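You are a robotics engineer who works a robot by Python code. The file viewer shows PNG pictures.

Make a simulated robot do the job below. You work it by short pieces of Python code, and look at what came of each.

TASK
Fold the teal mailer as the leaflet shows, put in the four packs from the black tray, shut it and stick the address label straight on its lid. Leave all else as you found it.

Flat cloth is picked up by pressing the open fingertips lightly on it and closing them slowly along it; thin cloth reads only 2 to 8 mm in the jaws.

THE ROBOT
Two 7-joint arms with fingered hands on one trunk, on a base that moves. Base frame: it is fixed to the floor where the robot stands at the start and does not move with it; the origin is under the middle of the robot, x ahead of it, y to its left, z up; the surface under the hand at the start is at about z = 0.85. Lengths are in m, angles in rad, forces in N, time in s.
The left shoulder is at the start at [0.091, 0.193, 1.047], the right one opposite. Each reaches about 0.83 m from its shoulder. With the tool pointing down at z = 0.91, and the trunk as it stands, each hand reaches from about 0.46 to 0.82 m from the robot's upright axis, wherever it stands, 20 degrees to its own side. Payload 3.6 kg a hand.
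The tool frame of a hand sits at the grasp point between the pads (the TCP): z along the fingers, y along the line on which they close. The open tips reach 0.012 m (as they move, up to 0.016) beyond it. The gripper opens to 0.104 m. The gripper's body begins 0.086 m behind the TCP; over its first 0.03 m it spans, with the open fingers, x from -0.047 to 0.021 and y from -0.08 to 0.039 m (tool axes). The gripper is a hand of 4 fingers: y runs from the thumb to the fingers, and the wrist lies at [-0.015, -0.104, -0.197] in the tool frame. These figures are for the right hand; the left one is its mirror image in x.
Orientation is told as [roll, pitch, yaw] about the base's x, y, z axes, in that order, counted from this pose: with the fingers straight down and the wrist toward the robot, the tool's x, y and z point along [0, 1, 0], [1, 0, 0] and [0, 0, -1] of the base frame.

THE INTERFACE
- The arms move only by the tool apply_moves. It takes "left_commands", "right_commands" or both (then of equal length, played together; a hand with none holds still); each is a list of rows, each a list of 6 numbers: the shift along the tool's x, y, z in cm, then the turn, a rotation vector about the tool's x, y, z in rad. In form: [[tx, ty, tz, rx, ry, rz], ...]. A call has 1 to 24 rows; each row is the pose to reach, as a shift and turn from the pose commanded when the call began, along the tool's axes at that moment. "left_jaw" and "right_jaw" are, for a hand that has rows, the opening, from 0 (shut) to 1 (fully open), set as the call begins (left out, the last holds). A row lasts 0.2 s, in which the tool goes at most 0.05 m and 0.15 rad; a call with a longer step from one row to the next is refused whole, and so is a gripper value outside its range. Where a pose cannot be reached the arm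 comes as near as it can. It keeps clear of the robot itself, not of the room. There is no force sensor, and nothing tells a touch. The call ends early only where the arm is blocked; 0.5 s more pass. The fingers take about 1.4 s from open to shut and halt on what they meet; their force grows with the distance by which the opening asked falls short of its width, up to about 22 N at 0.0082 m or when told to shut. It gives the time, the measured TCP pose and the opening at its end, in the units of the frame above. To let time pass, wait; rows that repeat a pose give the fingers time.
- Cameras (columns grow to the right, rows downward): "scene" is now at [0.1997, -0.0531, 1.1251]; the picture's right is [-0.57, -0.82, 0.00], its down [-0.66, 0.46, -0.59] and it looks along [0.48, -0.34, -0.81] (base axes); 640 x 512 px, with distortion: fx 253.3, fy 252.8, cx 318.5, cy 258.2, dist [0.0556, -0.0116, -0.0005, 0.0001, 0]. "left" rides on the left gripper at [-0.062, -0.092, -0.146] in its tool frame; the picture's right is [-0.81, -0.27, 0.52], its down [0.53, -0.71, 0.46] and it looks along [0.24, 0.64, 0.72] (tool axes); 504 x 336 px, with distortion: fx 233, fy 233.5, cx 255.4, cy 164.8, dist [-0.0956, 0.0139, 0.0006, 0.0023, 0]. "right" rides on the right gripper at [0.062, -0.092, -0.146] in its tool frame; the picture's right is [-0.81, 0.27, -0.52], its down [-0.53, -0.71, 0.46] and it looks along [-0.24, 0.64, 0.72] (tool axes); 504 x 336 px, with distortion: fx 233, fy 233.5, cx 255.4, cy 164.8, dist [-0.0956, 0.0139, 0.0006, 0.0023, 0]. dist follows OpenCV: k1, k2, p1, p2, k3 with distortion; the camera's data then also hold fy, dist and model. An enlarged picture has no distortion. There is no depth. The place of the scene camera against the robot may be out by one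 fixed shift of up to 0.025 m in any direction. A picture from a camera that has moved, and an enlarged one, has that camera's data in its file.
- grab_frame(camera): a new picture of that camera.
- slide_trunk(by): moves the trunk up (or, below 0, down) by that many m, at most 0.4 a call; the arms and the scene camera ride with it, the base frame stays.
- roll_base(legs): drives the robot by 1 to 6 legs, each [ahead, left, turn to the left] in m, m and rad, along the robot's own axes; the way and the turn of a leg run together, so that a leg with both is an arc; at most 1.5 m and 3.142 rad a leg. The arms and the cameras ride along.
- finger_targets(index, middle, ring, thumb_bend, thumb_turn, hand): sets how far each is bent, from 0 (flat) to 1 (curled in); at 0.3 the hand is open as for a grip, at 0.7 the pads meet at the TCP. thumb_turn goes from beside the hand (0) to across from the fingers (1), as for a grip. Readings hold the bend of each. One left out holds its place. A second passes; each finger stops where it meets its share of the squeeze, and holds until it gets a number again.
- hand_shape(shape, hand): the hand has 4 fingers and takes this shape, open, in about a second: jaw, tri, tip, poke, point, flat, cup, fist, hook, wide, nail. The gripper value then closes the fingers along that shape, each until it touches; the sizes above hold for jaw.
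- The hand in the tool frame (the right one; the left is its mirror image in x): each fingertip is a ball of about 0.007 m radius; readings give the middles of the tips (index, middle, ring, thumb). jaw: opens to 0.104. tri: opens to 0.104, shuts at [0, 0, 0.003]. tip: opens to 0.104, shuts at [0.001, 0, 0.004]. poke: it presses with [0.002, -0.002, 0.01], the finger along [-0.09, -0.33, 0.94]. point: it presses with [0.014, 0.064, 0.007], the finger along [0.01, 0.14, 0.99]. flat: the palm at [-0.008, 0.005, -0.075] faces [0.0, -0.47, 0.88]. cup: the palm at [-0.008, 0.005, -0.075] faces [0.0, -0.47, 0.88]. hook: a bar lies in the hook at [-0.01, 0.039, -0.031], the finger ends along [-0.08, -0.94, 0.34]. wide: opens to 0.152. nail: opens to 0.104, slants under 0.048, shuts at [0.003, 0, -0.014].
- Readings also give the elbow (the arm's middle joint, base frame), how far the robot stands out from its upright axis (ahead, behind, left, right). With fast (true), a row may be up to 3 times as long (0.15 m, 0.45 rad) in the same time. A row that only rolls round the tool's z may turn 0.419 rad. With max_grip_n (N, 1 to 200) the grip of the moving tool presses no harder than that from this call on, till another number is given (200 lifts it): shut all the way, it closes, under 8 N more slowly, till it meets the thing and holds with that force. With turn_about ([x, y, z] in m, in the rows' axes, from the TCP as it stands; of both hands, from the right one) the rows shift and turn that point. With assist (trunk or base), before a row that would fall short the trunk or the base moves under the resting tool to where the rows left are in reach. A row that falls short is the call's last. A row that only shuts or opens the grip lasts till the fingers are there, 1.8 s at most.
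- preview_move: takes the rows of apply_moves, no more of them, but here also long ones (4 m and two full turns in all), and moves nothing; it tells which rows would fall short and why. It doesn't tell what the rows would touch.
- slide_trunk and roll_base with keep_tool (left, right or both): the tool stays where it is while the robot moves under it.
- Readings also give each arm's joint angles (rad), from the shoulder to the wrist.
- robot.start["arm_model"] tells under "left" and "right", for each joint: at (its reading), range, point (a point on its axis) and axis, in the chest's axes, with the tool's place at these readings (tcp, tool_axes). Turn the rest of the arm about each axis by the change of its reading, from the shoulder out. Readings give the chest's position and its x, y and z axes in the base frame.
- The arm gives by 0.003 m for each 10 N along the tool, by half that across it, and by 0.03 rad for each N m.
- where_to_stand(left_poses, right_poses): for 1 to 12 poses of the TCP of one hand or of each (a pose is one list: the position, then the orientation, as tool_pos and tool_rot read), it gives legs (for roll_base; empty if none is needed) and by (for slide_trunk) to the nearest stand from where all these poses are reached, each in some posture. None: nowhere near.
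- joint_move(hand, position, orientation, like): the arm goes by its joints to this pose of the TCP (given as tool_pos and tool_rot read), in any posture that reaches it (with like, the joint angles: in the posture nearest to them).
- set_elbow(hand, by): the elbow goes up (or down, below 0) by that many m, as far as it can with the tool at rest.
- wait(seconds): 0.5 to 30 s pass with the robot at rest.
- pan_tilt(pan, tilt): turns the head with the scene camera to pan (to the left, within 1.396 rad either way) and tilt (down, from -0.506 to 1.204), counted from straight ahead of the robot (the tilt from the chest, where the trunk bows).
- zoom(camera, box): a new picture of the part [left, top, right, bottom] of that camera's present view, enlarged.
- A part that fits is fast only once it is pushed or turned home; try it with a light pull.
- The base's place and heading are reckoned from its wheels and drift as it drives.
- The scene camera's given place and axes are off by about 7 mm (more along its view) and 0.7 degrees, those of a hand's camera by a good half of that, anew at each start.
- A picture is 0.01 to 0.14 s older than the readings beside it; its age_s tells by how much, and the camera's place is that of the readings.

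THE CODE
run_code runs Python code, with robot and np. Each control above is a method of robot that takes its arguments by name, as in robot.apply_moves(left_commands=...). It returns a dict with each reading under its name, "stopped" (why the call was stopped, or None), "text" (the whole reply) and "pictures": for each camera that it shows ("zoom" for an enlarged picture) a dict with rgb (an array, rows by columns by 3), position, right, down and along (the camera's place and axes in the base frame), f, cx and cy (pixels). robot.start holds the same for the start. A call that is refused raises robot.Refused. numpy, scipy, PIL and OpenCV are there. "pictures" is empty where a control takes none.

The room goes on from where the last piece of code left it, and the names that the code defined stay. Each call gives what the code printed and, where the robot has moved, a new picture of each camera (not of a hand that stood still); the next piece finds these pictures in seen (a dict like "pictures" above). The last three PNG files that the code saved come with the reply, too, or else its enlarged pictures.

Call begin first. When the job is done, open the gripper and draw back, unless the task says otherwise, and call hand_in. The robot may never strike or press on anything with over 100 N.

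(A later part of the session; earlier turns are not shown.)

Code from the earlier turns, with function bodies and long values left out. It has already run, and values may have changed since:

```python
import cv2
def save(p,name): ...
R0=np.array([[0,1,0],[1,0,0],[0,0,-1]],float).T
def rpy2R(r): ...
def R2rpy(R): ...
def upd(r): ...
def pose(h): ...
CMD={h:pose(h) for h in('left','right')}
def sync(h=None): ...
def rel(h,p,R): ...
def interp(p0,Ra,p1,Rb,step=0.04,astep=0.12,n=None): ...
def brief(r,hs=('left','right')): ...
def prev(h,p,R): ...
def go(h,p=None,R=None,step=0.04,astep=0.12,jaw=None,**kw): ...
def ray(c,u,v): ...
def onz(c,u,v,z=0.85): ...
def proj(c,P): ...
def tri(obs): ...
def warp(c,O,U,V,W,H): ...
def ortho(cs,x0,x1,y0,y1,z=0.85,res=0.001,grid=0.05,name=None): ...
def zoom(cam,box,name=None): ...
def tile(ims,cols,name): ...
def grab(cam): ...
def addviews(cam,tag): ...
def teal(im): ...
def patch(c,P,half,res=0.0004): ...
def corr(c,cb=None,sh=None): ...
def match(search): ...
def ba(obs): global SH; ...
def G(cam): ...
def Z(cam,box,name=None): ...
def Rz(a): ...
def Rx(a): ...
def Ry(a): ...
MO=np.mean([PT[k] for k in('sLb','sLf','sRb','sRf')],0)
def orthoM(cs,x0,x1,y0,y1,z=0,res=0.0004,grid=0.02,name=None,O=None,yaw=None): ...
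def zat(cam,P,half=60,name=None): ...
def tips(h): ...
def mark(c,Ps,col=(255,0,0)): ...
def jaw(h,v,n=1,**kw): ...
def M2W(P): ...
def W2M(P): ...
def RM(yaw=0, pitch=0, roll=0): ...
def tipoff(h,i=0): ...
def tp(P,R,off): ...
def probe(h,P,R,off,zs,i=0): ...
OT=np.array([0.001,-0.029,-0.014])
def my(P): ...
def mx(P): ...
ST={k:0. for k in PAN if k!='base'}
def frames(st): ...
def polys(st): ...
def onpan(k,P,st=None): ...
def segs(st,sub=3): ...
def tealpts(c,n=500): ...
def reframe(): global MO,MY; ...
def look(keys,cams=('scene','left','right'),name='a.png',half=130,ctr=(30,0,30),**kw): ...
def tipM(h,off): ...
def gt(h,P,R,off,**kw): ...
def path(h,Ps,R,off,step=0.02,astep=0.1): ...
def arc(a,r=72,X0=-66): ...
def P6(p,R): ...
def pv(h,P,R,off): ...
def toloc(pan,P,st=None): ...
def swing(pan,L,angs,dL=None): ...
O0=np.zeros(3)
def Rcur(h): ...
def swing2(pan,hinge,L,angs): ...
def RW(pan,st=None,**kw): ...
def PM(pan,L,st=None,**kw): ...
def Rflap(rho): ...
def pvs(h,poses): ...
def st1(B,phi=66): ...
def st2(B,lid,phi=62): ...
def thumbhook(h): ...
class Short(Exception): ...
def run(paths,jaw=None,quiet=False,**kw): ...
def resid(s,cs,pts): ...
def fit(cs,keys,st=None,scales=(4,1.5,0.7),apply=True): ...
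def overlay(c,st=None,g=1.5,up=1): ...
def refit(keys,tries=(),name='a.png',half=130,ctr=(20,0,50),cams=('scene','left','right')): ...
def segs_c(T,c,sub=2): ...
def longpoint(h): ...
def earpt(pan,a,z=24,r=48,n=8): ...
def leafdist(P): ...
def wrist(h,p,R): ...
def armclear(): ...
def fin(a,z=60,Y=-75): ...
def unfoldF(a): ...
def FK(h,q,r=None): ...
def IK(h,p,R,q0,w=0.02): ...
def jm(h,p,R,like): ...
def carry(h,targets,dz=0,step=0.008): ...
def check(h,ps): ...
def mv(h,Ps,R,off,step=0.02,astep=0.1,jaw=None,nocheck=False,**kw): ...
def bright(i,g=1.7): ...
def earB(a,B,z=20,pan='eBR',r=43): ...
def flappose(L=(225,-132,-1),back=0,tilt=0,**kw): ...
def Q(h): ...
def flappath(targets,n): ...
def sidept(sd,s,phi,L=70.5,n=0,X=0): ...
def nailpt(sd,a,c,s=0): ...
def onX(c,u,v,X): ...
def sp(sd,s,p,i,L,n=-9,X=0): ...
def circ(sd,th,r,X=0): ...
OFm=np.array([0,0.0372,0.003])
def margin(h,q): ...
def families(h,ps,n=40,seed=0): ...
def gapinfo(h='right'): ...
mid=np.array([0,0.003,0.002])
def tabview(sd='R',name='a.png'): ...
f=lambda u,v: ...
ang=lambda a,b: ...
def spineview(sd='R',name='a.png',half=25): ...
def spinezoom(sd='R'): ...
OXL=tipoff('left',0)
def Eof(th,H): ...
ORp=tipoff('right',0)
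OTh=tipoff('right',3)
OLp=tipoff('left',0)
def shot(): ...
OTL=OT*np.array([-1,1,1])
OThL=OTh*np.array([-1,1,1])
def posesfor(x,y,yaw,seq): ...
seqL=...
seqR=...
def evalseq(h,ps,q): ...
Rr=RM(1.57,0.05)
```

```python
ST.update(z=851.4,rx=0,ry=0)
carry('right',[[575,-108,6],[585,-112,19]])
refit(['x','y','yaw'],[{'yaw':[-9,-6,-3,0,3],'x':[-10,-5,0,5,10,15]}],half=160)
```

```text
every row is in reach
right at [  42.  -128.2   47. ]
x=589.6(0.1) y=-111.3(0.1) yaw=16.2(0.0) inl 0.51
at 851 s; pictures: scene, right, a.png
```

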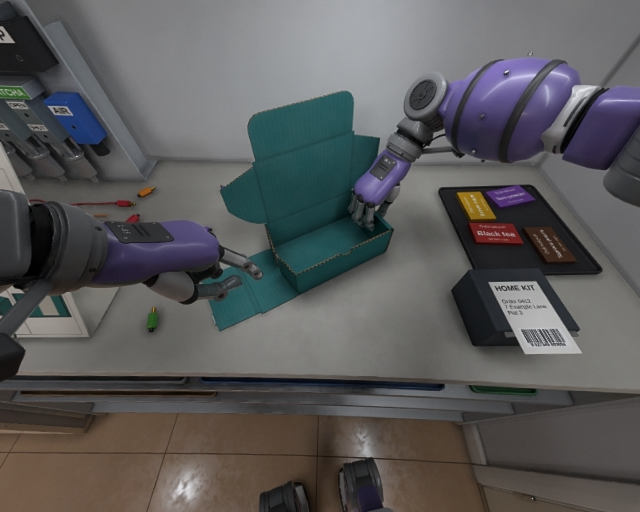

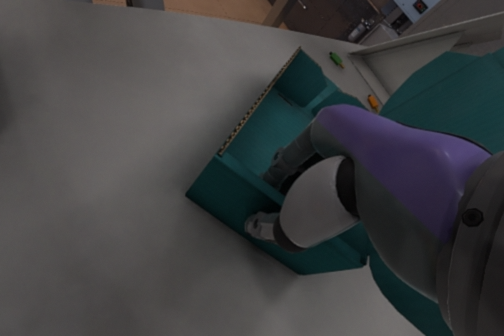

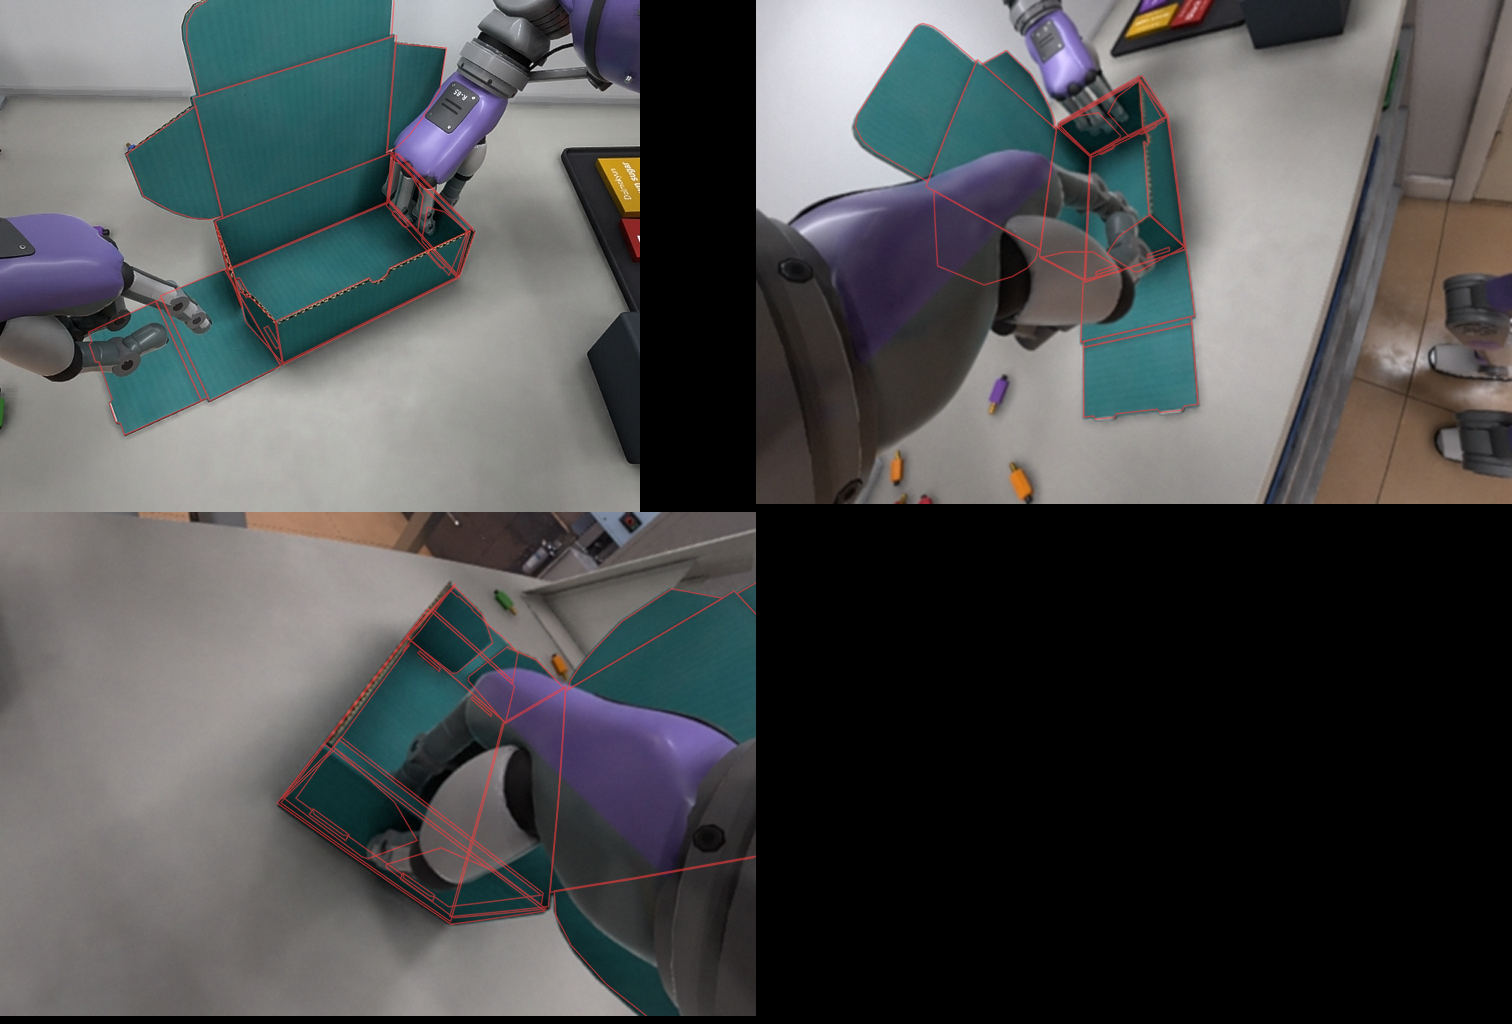

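```python
reframe()
r=jaw('right',0.3,n=3,max_grip_n=200)
Rr=CMD['right'][1];p=tipM('right',O0);print(p)
mv('right',[[p[0],p[1],105]],Rr,O0,step=0.02)
RH=RM(1.05,0.03)
mv('right',[[-4,-36,105],[-4,-36,30]],RH,O0,step=0.025)
refit(['x','y','yaw'],name=None,half=160);reframe()
RH=RM(1.05,0.03)
mv('right',[[-4,-36,15],[-4,-36,6.5]],RH,O0,step=0.006)
thumbhook('left')
RT=RM(-1.45,0)
mv('left',[[0,269,120],[0,269,25]],RT,OTL,step=0.025);armclear()
refit(['x','y','yaw','F','B','lid','eFL','eBL'],half=170,ctr=(0,80,50))
print(W2M(tips('left')).round(1))
```

```text
[ -10.9901 -103.6283   47.1474]
right pt [ -11.5 -103.2  103.5] aim [ -11.  -103.6  105. ] aerr 0.009 t 853.7
right pt [ -2.7 -35.7  29.7] aim [ -4 -36  30] aerr 0.002 t 856.2
x=587.9(0.1) y=-111.1(0.1) yaw=16.6(0.0) inl 0.46
right pt [ -3.6 -33.9  13.5] aim [ -4.  -36.    6.5] aerr 0.011 t 857.7
[[-0.0058, -0.0052, -0.0338], [0.0086, -0.0035, -0.0473], [0.0252, -0.0075, -0.0561], [-0.0013, -0.0306, -0.0155]]
left pt [  0.1 268.5  24.7] aim [  0 269  25] aerr 0.003 t 864.6
left forearm axis to leaflet 0.134 wrist [0.497 0.221 1.058] elbow [0.3296 0.4387 1.1464] | right elbow [0.3676, -0.4118, 1.1593]
x=587.3(0.1) y=-111.0(0.1) yaw=16.6(0.0) F=92.1(0.1) B=86.2(0.3) lid=0.7(0.6) eFL=86.6(1.4) eBL=84.4(0.6) inl 0.49
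[[ -2.  254.4  53.8]
 [ 12.8 244.3  58. ]
 [ 28.8 250.3  66.7]
 [ -0.4 270.1  26.2]]
at 865 s; pictures: scene, right, left, a.png
```

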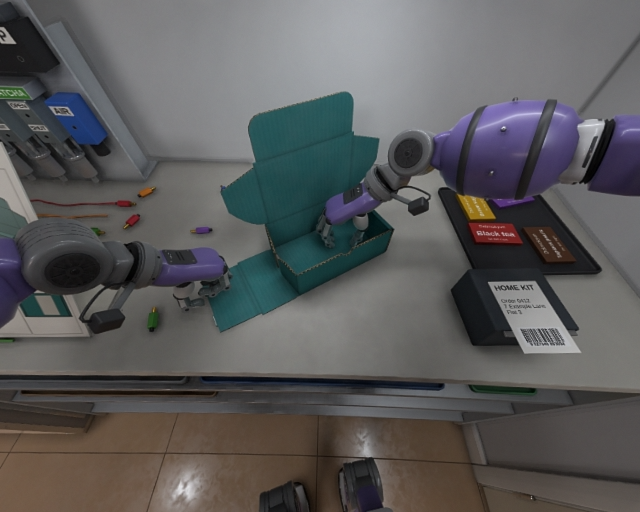

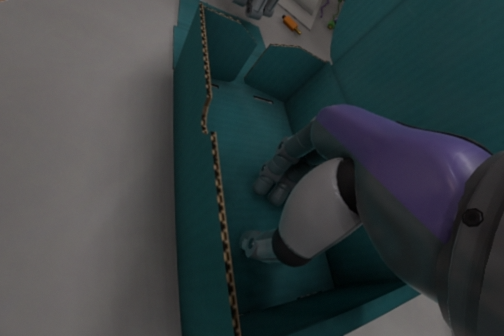

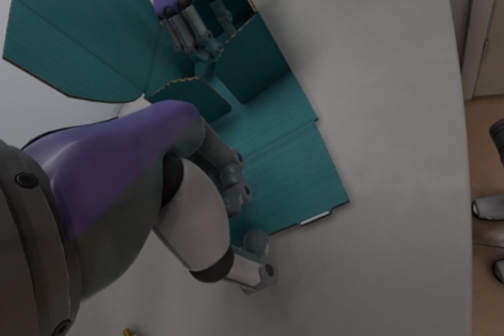

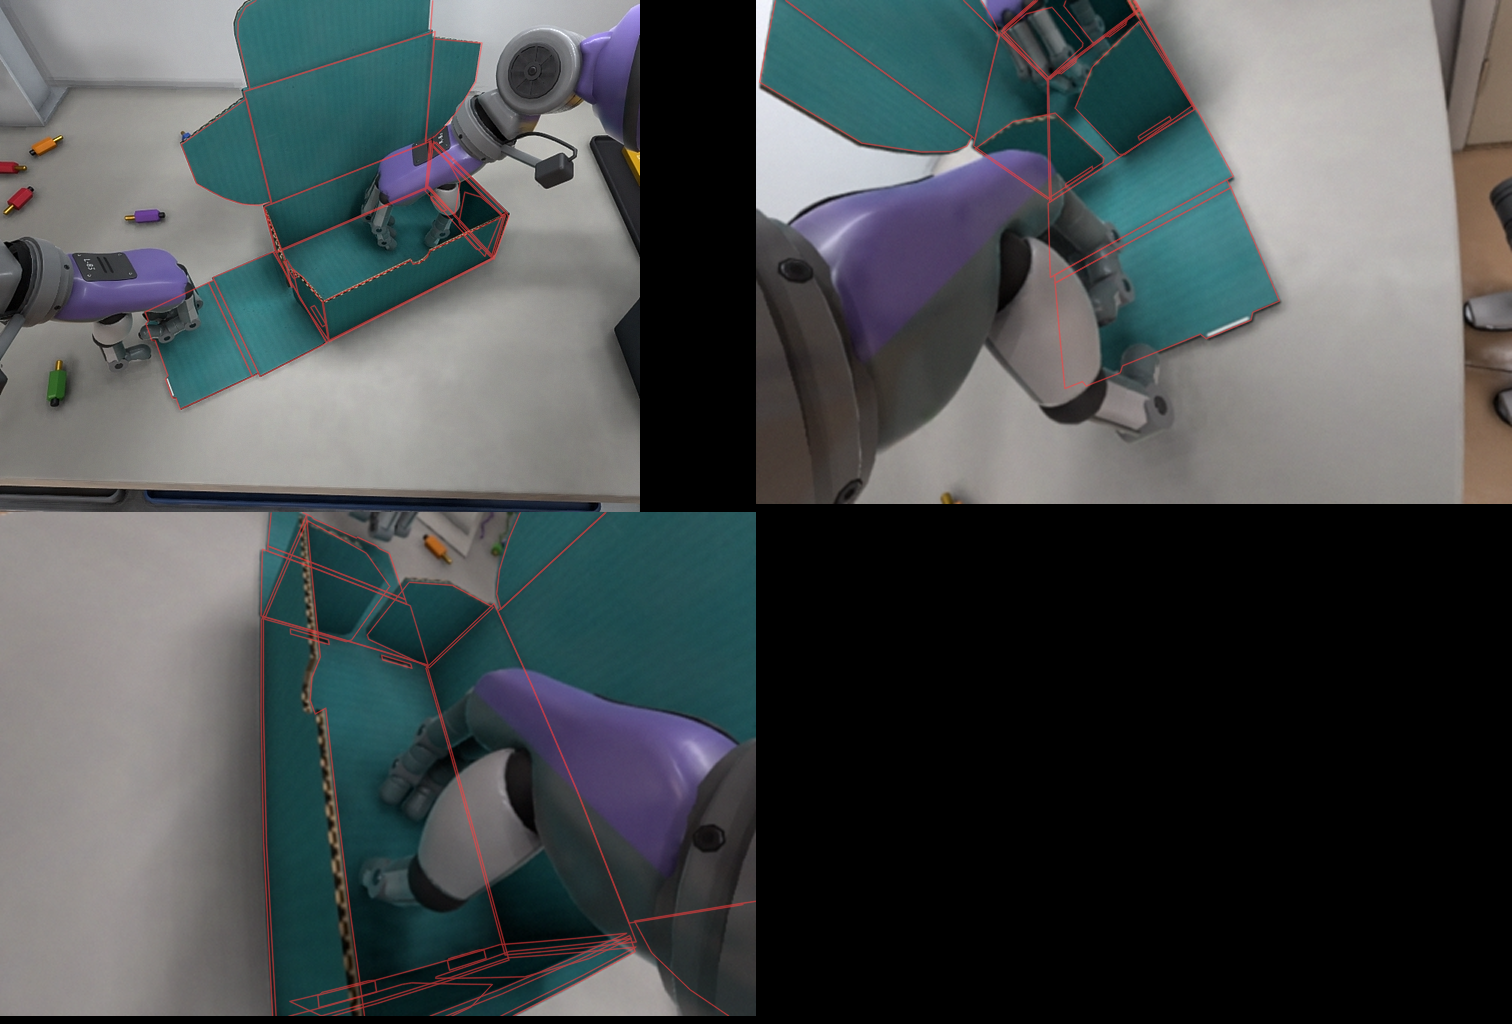

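```python
reframe();RT=RM(-1.45,0)
mv('left',[[0,269,10],[0,269,2.5]],RT,OTL,step=0.006);print(W2M(tips('left'))[3].round(1))
mv('left',[[0,256,2.5]],RT,OTL,step=0.003);print(W2M(tips('left'))[3].round(1))
mv('left',[[0,256,7],[0,256,12]],RT,OTL,step=0.003);print(W2M(tips('left'))[3].round(1))
refit(['x','y','yaw','sL','iL'],half=110,ctr=(0,190,20),cams=('scene','left'))
c=zat('left',M2W([-10,257,5]),50,'b.png')
```

```text
left pt [  0.7 269.3   6.4] aim [  0.  269.    2.5] aerr 0.003 t 865.8
[  0.2 270.8   7.9]
left pt [  0.  258.3   8.1] aim [  0.  256.    2.5] aerr 0.006 t 867.3
[ -0.1 260.2   9.4]
left pt [  0.4 257.   11.2] aim [  0 256  12] aerr 0.008 t 868.6
[  0.1 258.6  10.3]
x=589.7(0.2) y=-115.0(0.2) yaw=16.4(0.1) sL=-1.8(0.5) iL=4.9(1.1) inl 0.51
at 869 s; pictures: scene, left, a.png, b.png
```

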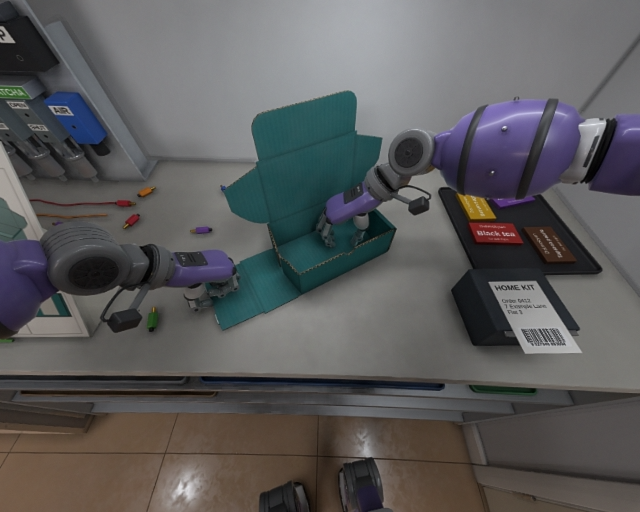

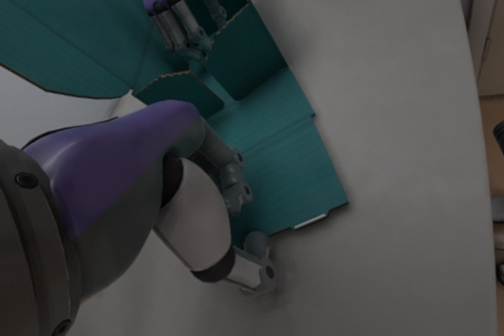

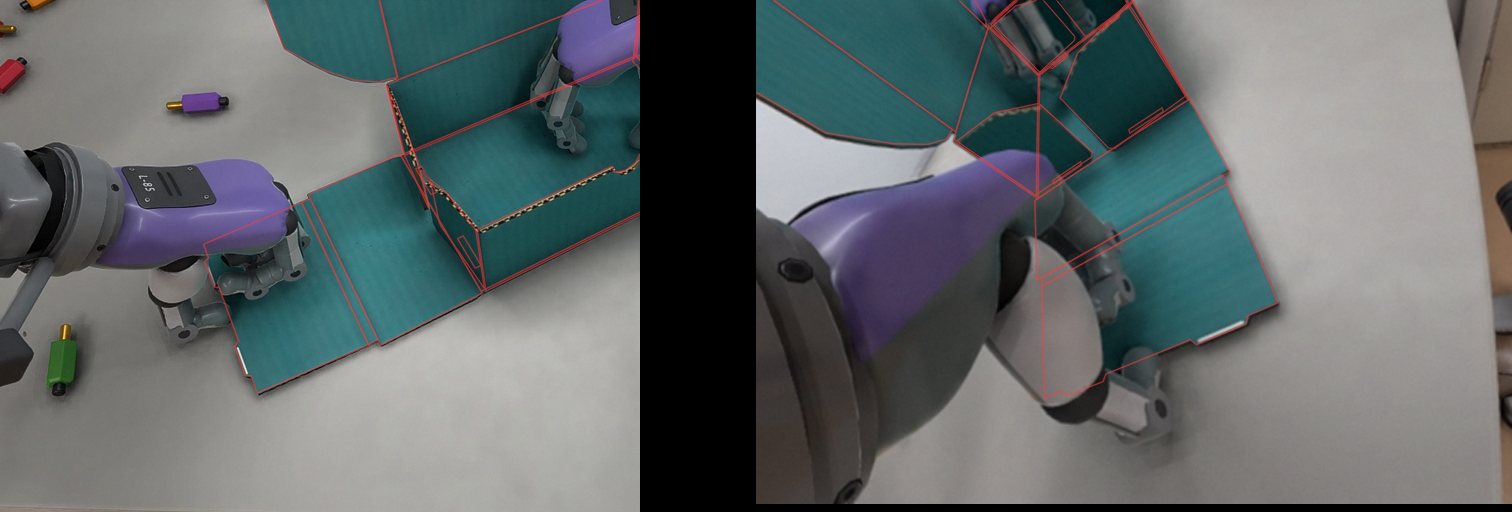

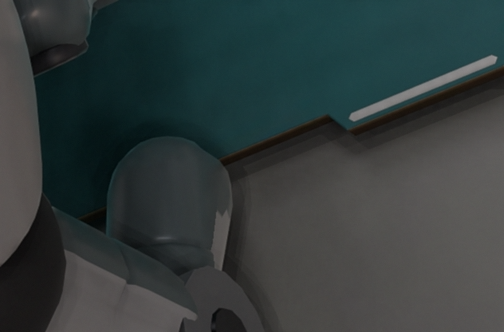

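```python
ST.update(sL=0,iL=2)
refit(['x','y','yaw','iL'],half=110,ctr=(0,190,20),name=None);reframe()
c=zat('scene',M2W([-15,257,5]),25);c2=zat('left',M2W([-5,257,5]),40)
tile([bright(c,2),overlay(c,g=2),cv2.resize(bright(c2,2.5),None,fx=1.3,fy=1.3)],2,'a.png')
print(tipM('left',OTL),W2M(tips('left'))[3],W2M(tips('right')))
```

```text
x=587.5(0.1) y=-115.0(0.1) yaw=15.9(0.0) iL=2.6(0.4) inl 0.39
[ -1.9752 259.8848  12.    ] [ -1.9417 262.4562  10.2589] [[  5.5993  -9.6317  10.5229]
 [ 21.2238 -16.1234  10.0502]
 [ 34.3088 -24.8446  15.2379]
 [-12.1488 -53.0647  12.9777]]
at 869 s; pictures: a.png
```

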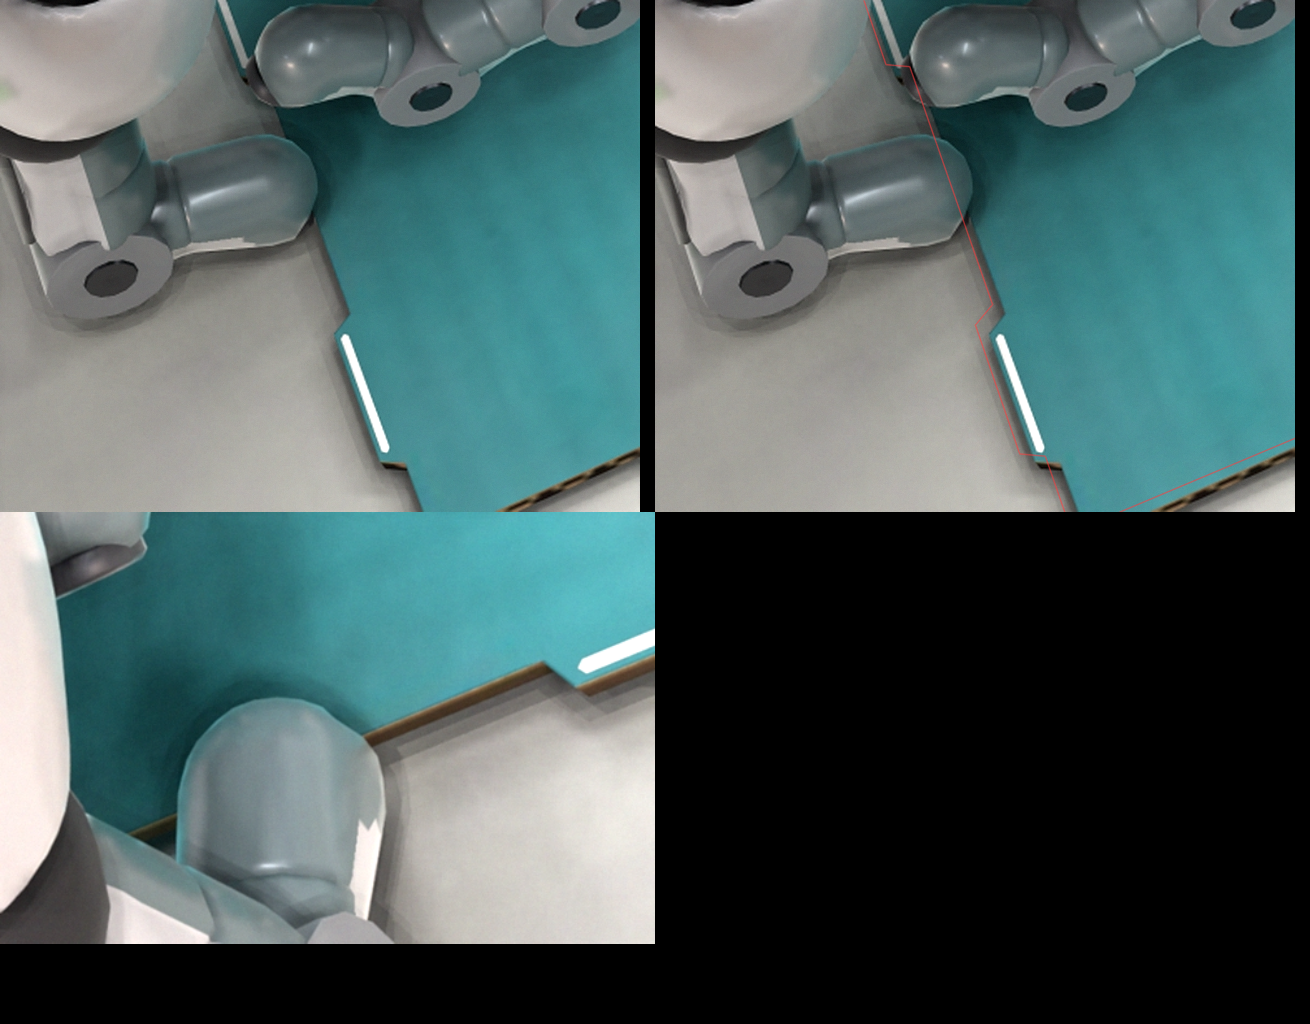

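```python
RT=RM(-1.45,0)
Ps=[nailpt('L',a,c) for a,c in [(6,2),(12,2.5),(18,3),(24,3.3),(31,3.6)]]
mv('left',Ps,RT,OTL,step=0.004)
ST.update(iL=30)
refit(['x','y','yaw','sL','iL'],[{'iL':[-30,-20,-10,-5,0,5],'sL':[0,3,6]}],half=110,ctr=(0,190,20));armclear()
```

```text
left pt [  0.2 249.5  48.1] aim [  0.  247.6  47.6] aerr 0.005 t 871.1
x=587.5(0.1) y=-114.8(0.1) yaw=16.0(0.0) sL=-1.2(0.4) iL=35.1(0.7) inl 0.38
left forearm axis to leaflet 0.149 wrist [0.506 0.2   1.082] elbow [0.3466 0.4322 1.1552] | right elbow [0.369, -0.4097, 1.1566]
at 871 s; pictures: scene, left, a.png
```

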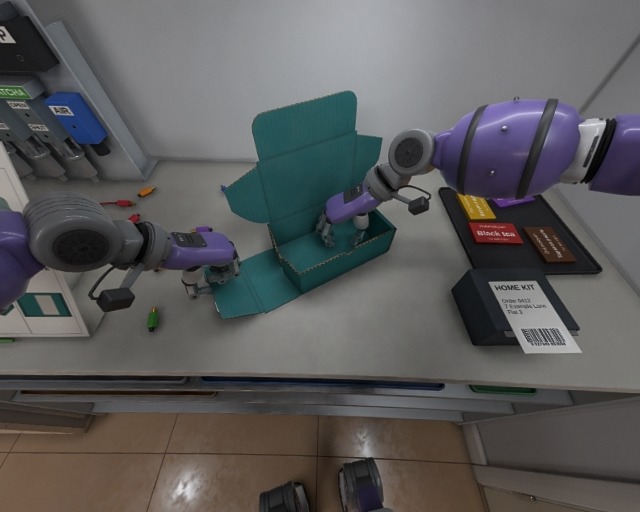

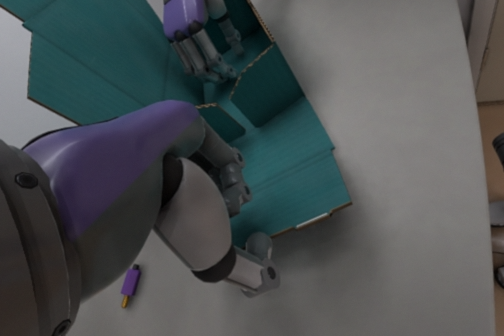

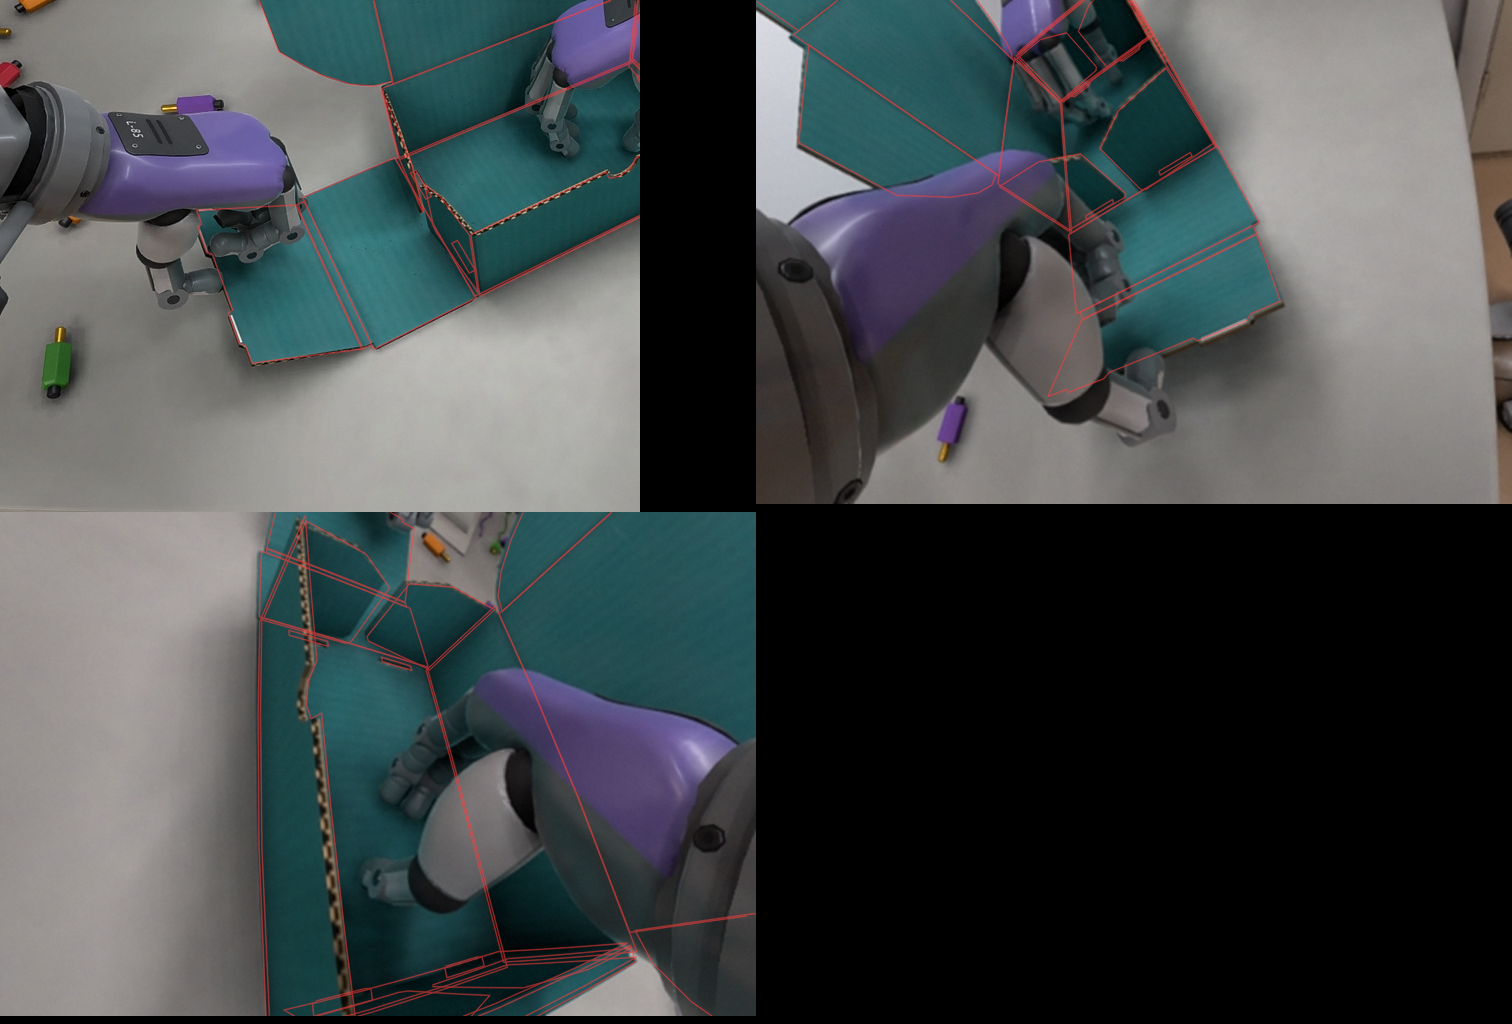

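```python
Ps=[nailpt('L',a,c) for a,c in [(38,4),(45,4.4),(52,4.8),(59,5.2),(66,5.5)]]
mv('left',Ps,RT,OTL,step=0.004)
ST.update(iL=68,sL=0)
refit(['x','y','yaw','sL','pL','iL'],[{'iL':[-40,-30,-20,-10,-5,0,5],'sL':[0,3,6]}],half=110,ctr=(0,190,20));armclear()
```

```text
left pt [ -1.2 216.2  76.2] aim [ -0.1 216.1  74.3] aerr 0.004 t 874.4
x=587.5(0.1) y=-115.1(0.1) yaw=16.0(0.0) sL=-1.5(0.4) pL=30.7(4.2) iL=40.5(4.3) inl 0.40
left forearm axis to leaflet 0.169 wrist [0.513 0.168 1.11 ] elbow [0.3681 0.4103 1.1682] | right elbow [0.369, -0.4097, 1.1566]
at 874 s; pictures: scene, left, a.png
```

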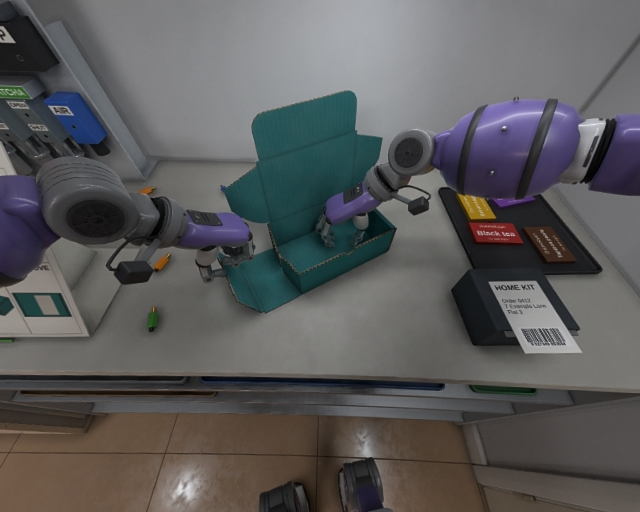

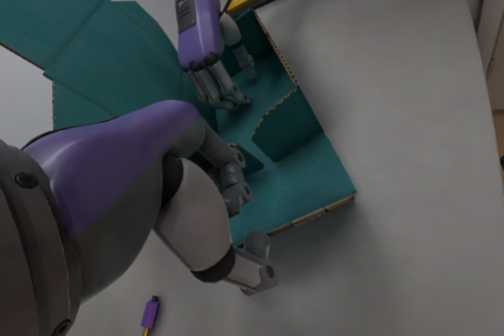

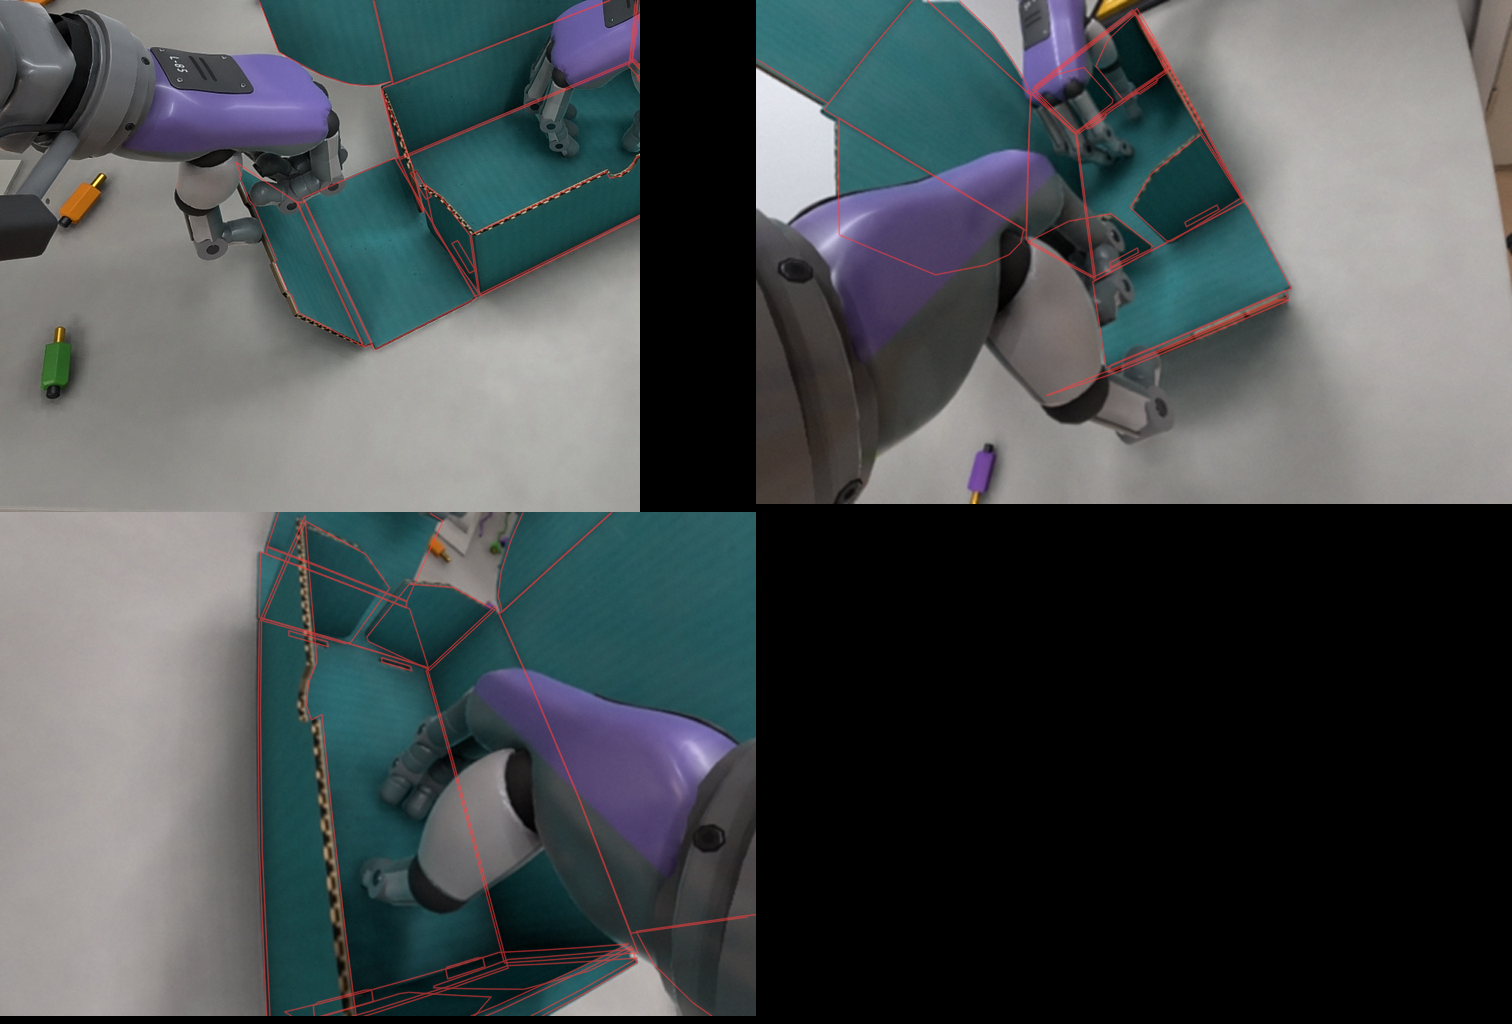

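```python
Ps=[nailpt('L',a,c) for a,c in [(59,5),(52,4.6),(45,4.2),(38,3.8),(31,3.4),(24,3)]]
mv('left',Ps,RT,OTL,step=0.008)
ST.update(iL=20,pL=10,sL=0)
refit(['sL','pL','iL'],[{'iL':[-10,-5,0,5,10,15,20],'sL':[0,3,6]}],half=110,ctr=(0,190,20));armclear()
```

```text
left pt [ -0.  254.1  40.8] aim [ -0.5 252.   40.2] aerr 0.003 t 877.2
sL=-0.2(0.5) pL=-13.6(4.2) iL=43.0(4.0) inl 0.38
left forearm axis to leaflet 0.145 wrist [0.504 0.205 1.074] elbow [0.3433 0.4343 1.1513] | right elbow [0.369, -0.4097, 1.1566]
at 877 s; pictures: scene, left, a.png
```

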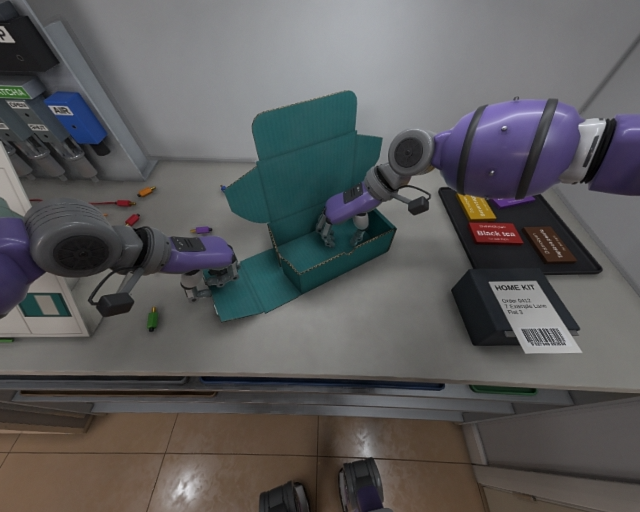

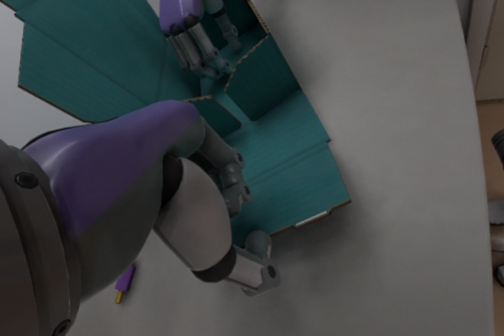

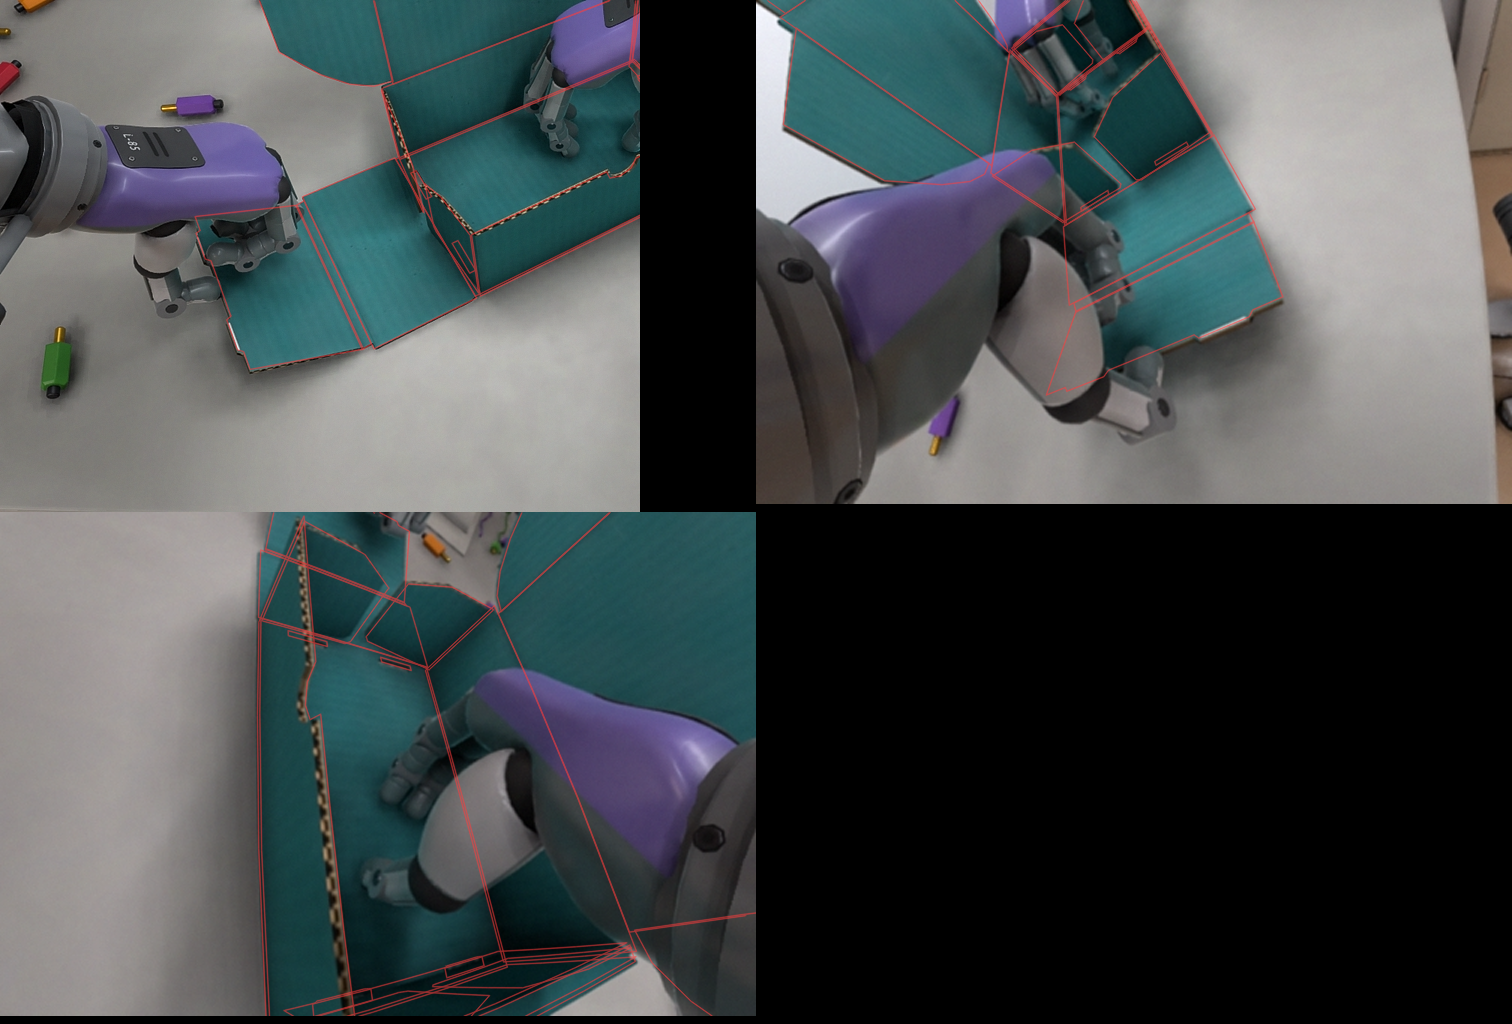

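```python
Ps=[nailpt('L',a,c) for a,c in [(31,3.4),(38,3.8),(45,4.2),(52,4.6),(59,5),(66,5.5),(73,5.8)]]
mv('left',Ps,RT,OTL,step=0.008)
Ps=[nailpt('L',a,c) for a,c in [(66,5),(59,4.5),(52,4),(45,3),(38,1),(34,-5),(32,-18)]]
mv('left',Ps,RT,OTL,step=0.008)
mv('left',[[0,290,80]],RT,OTL,step=0.02)
ST.update(iL=30,pL=5,sL=0)
refit(['sL','pL','iL'],[{'iL':[-15,-10,-5,0,5,10,15,20],'sL':[0,3,6]}],half=110,ctr=(0,190,20));armclear()
```

```text
left pt [ -0.5 207.5  79.4] aim [ -0.5 208.1  77.1] aerr 0.003 t 880.5
left pt [ -0.1 264.7  59.9] aim [ -0.5 265.2  60.1] aerr 0.005 t 883.4
left pt [ -0.5 292.4  80.6] aim [  0 290  80] aerr 0.005 t 884.1
sL=-0.2(0.4) pL=-13.6(4.2) iL=52.9(4.0) inl 0.43
left forearm axis to leaflet 0.147 wrist [0.493 0.242 1.114] elbow [0.3155 0.4581 1.176 ] | right elbow [0.3666, -0.4115, 1.1563]
at 884 s; pictures: scene, left, a.png
```

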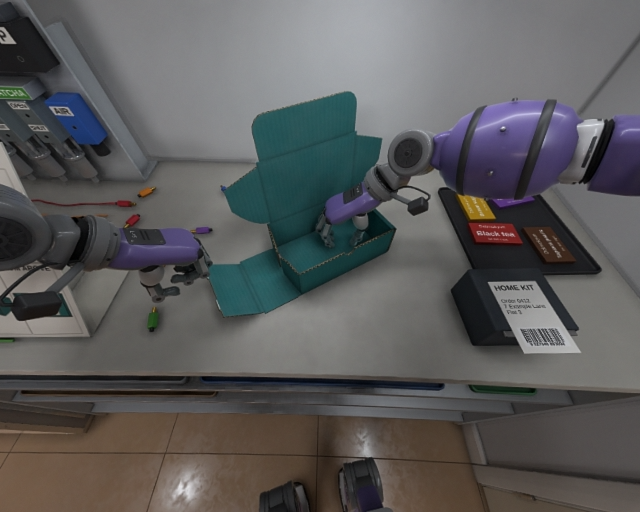

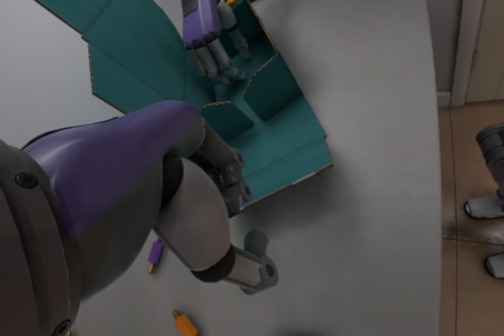

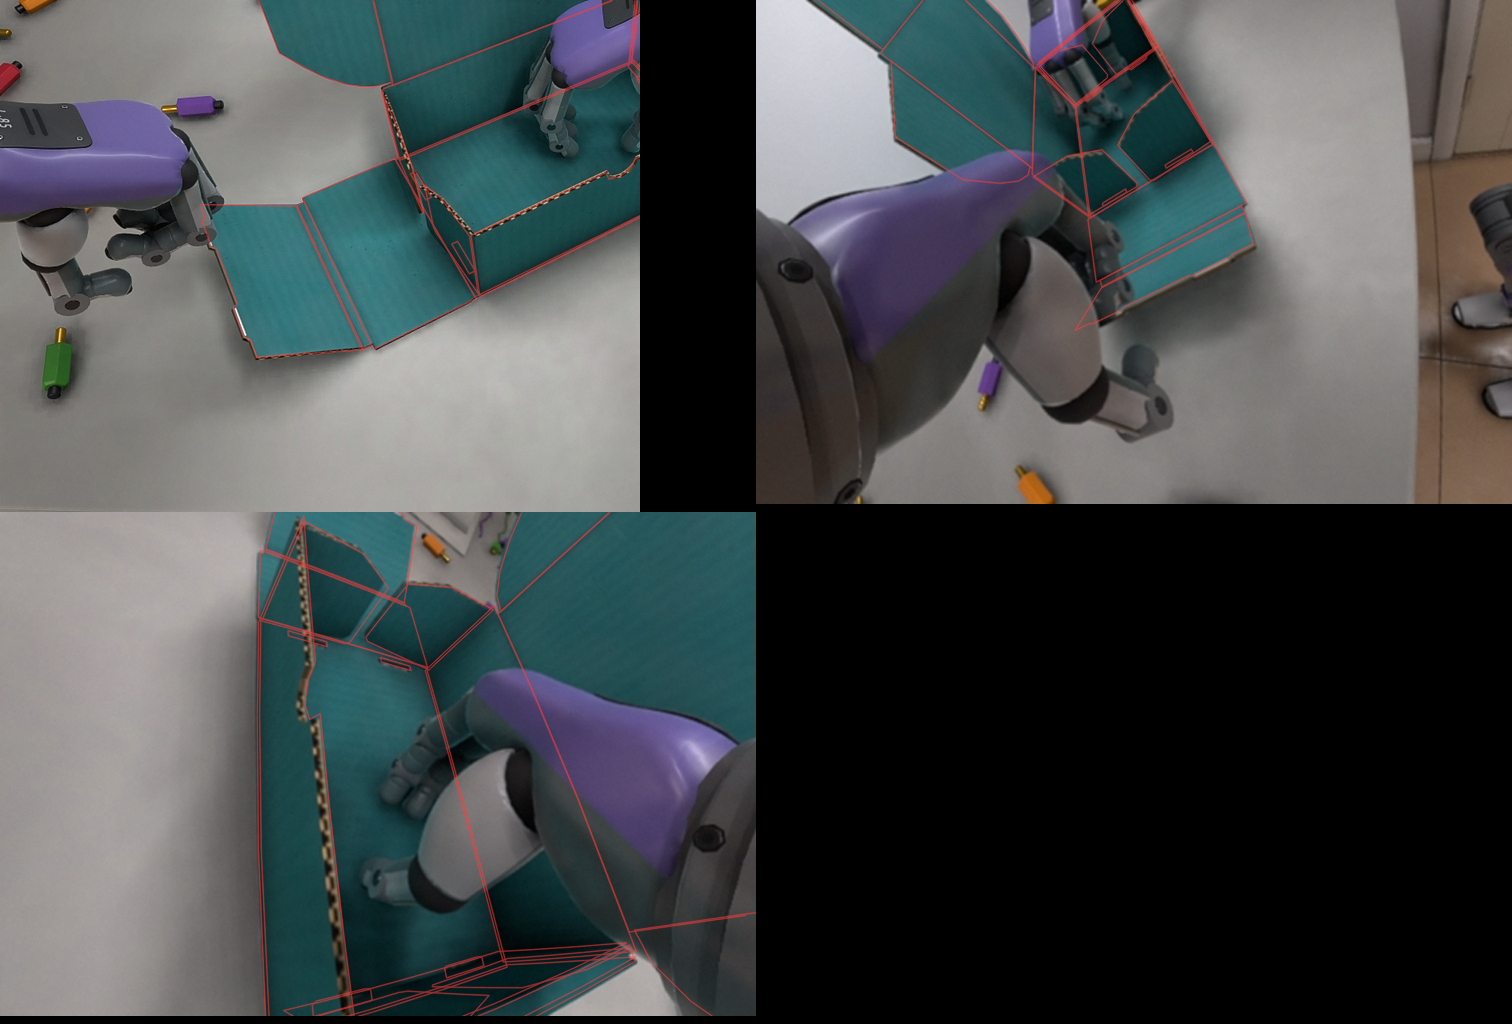

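```python
ST.update(sL=0,pL=0,iL=39.5)
mv('left',[[0,310,120]],RT,OTL,step=0.02)
upd(robot.hand_shape(shape='point',hand='left'));upd(robot.finger_targets(index=0,thumb_bend=0.5,thumb_turn=0,hand='left'));r=upd(robot.wait(seconds=2.5))
print(r['left_fingertips'],r['left_bend'])
RX=RM(-1.45,0.06)
print(tipM('left',OXL))
mv('left',[[0,275,100],[0,268,60]],RX,OXL,step=0.02);print(W2M(tips('left')).round(1));armclear()
print('green plug in M',W2M(np.array([0.508,0.231,0.855])).round(0))
```

```text
left pt [ -1.6 310.2 118.3] aim [  0 310 120] aerr 0.005 t 885.1
[[-0.0122, 0.0962, -0.0238], [0.0098, -0.007, -0.0568], [0.0245, -0.0102, -0.0617], [-0.0967, -0.0095, -0.0592]] [0.0, 1.0, 1.0, 0.39, 0.11]
[  4.0828 185.0817 130.8   ]
left pt [ -0.  267.3  60.5] aim [  0 268  60] aerr 0.007 t 892.8
[[ -0.1 266.7  59.5]
 [ 10.2 369.7  98.3]
 [ 24.4 374.3 103.3]
 [-97.9 353.9 111. ]]
left forearm axis to leaflet 0.152 wrist [0.467 0.327 1.094] elbow [0.2425 0.4902 1.1793] | right elbow [0.3666, -0.4115, 1.1563]
green plug in M [ 18. 355.   4.]
at 893 s; pictures: scene, left
```

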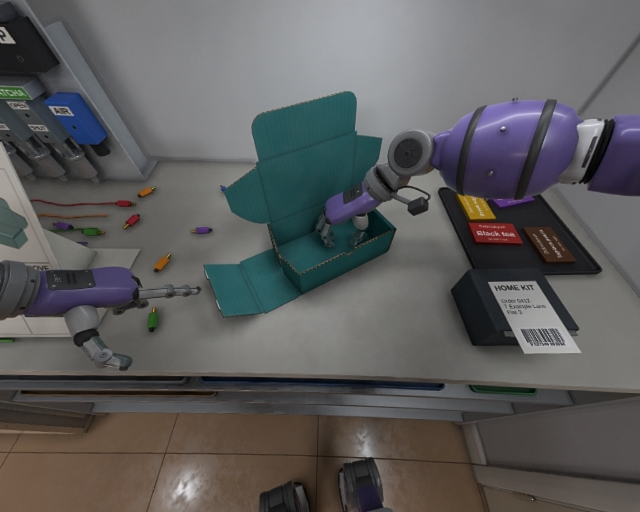

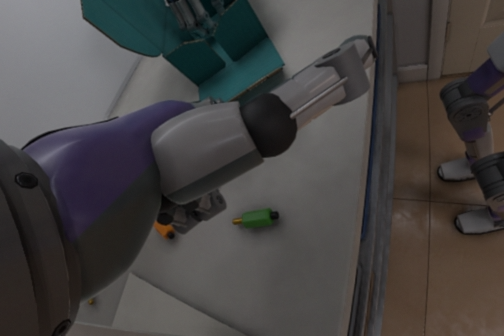

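```python
mv('left',[[0,256,37],[0,228,21],[0,205,10],[0,183,8.5]],RX,OXL,step=0.007);print(W2M(tips('left')).round(1));armclear()
ST.update(sL=10,pL=15,iL=45)
refit(['x','y','yaw','sL','pL','iL'],[{'iL':[-15,-10,-5,0,5,10,15,20],'sL':[-5,0,5,10]}],half=130,ctr=(0,170,30))
```

```text
left pt [  0.8 183.2   8.6] aim [  0.  183.    8.5] aerr 0.008 t 896.6
[[  3.3 181.8   9.4]
 [ 11.  285.7  46.2]
 [ 25.2 290.3  51.2]
 [-97.1 269.9  59. ]]
left forearm axis to leaflet 0.119 wrist [0.491 0.247 1.042] elbow [0.3196 0.4473 1.1496] | right elbow [0.366, -0.4123, 1.1581]
x=587.4(0.1) y=-114.8(0.1) yaw=16.1(0.0) sL=16.2(0.2) pL=-20.7(2.4) iL=66.3(2.4) inl 0.41
at 897 s; pictures: scene, left, a.png
```

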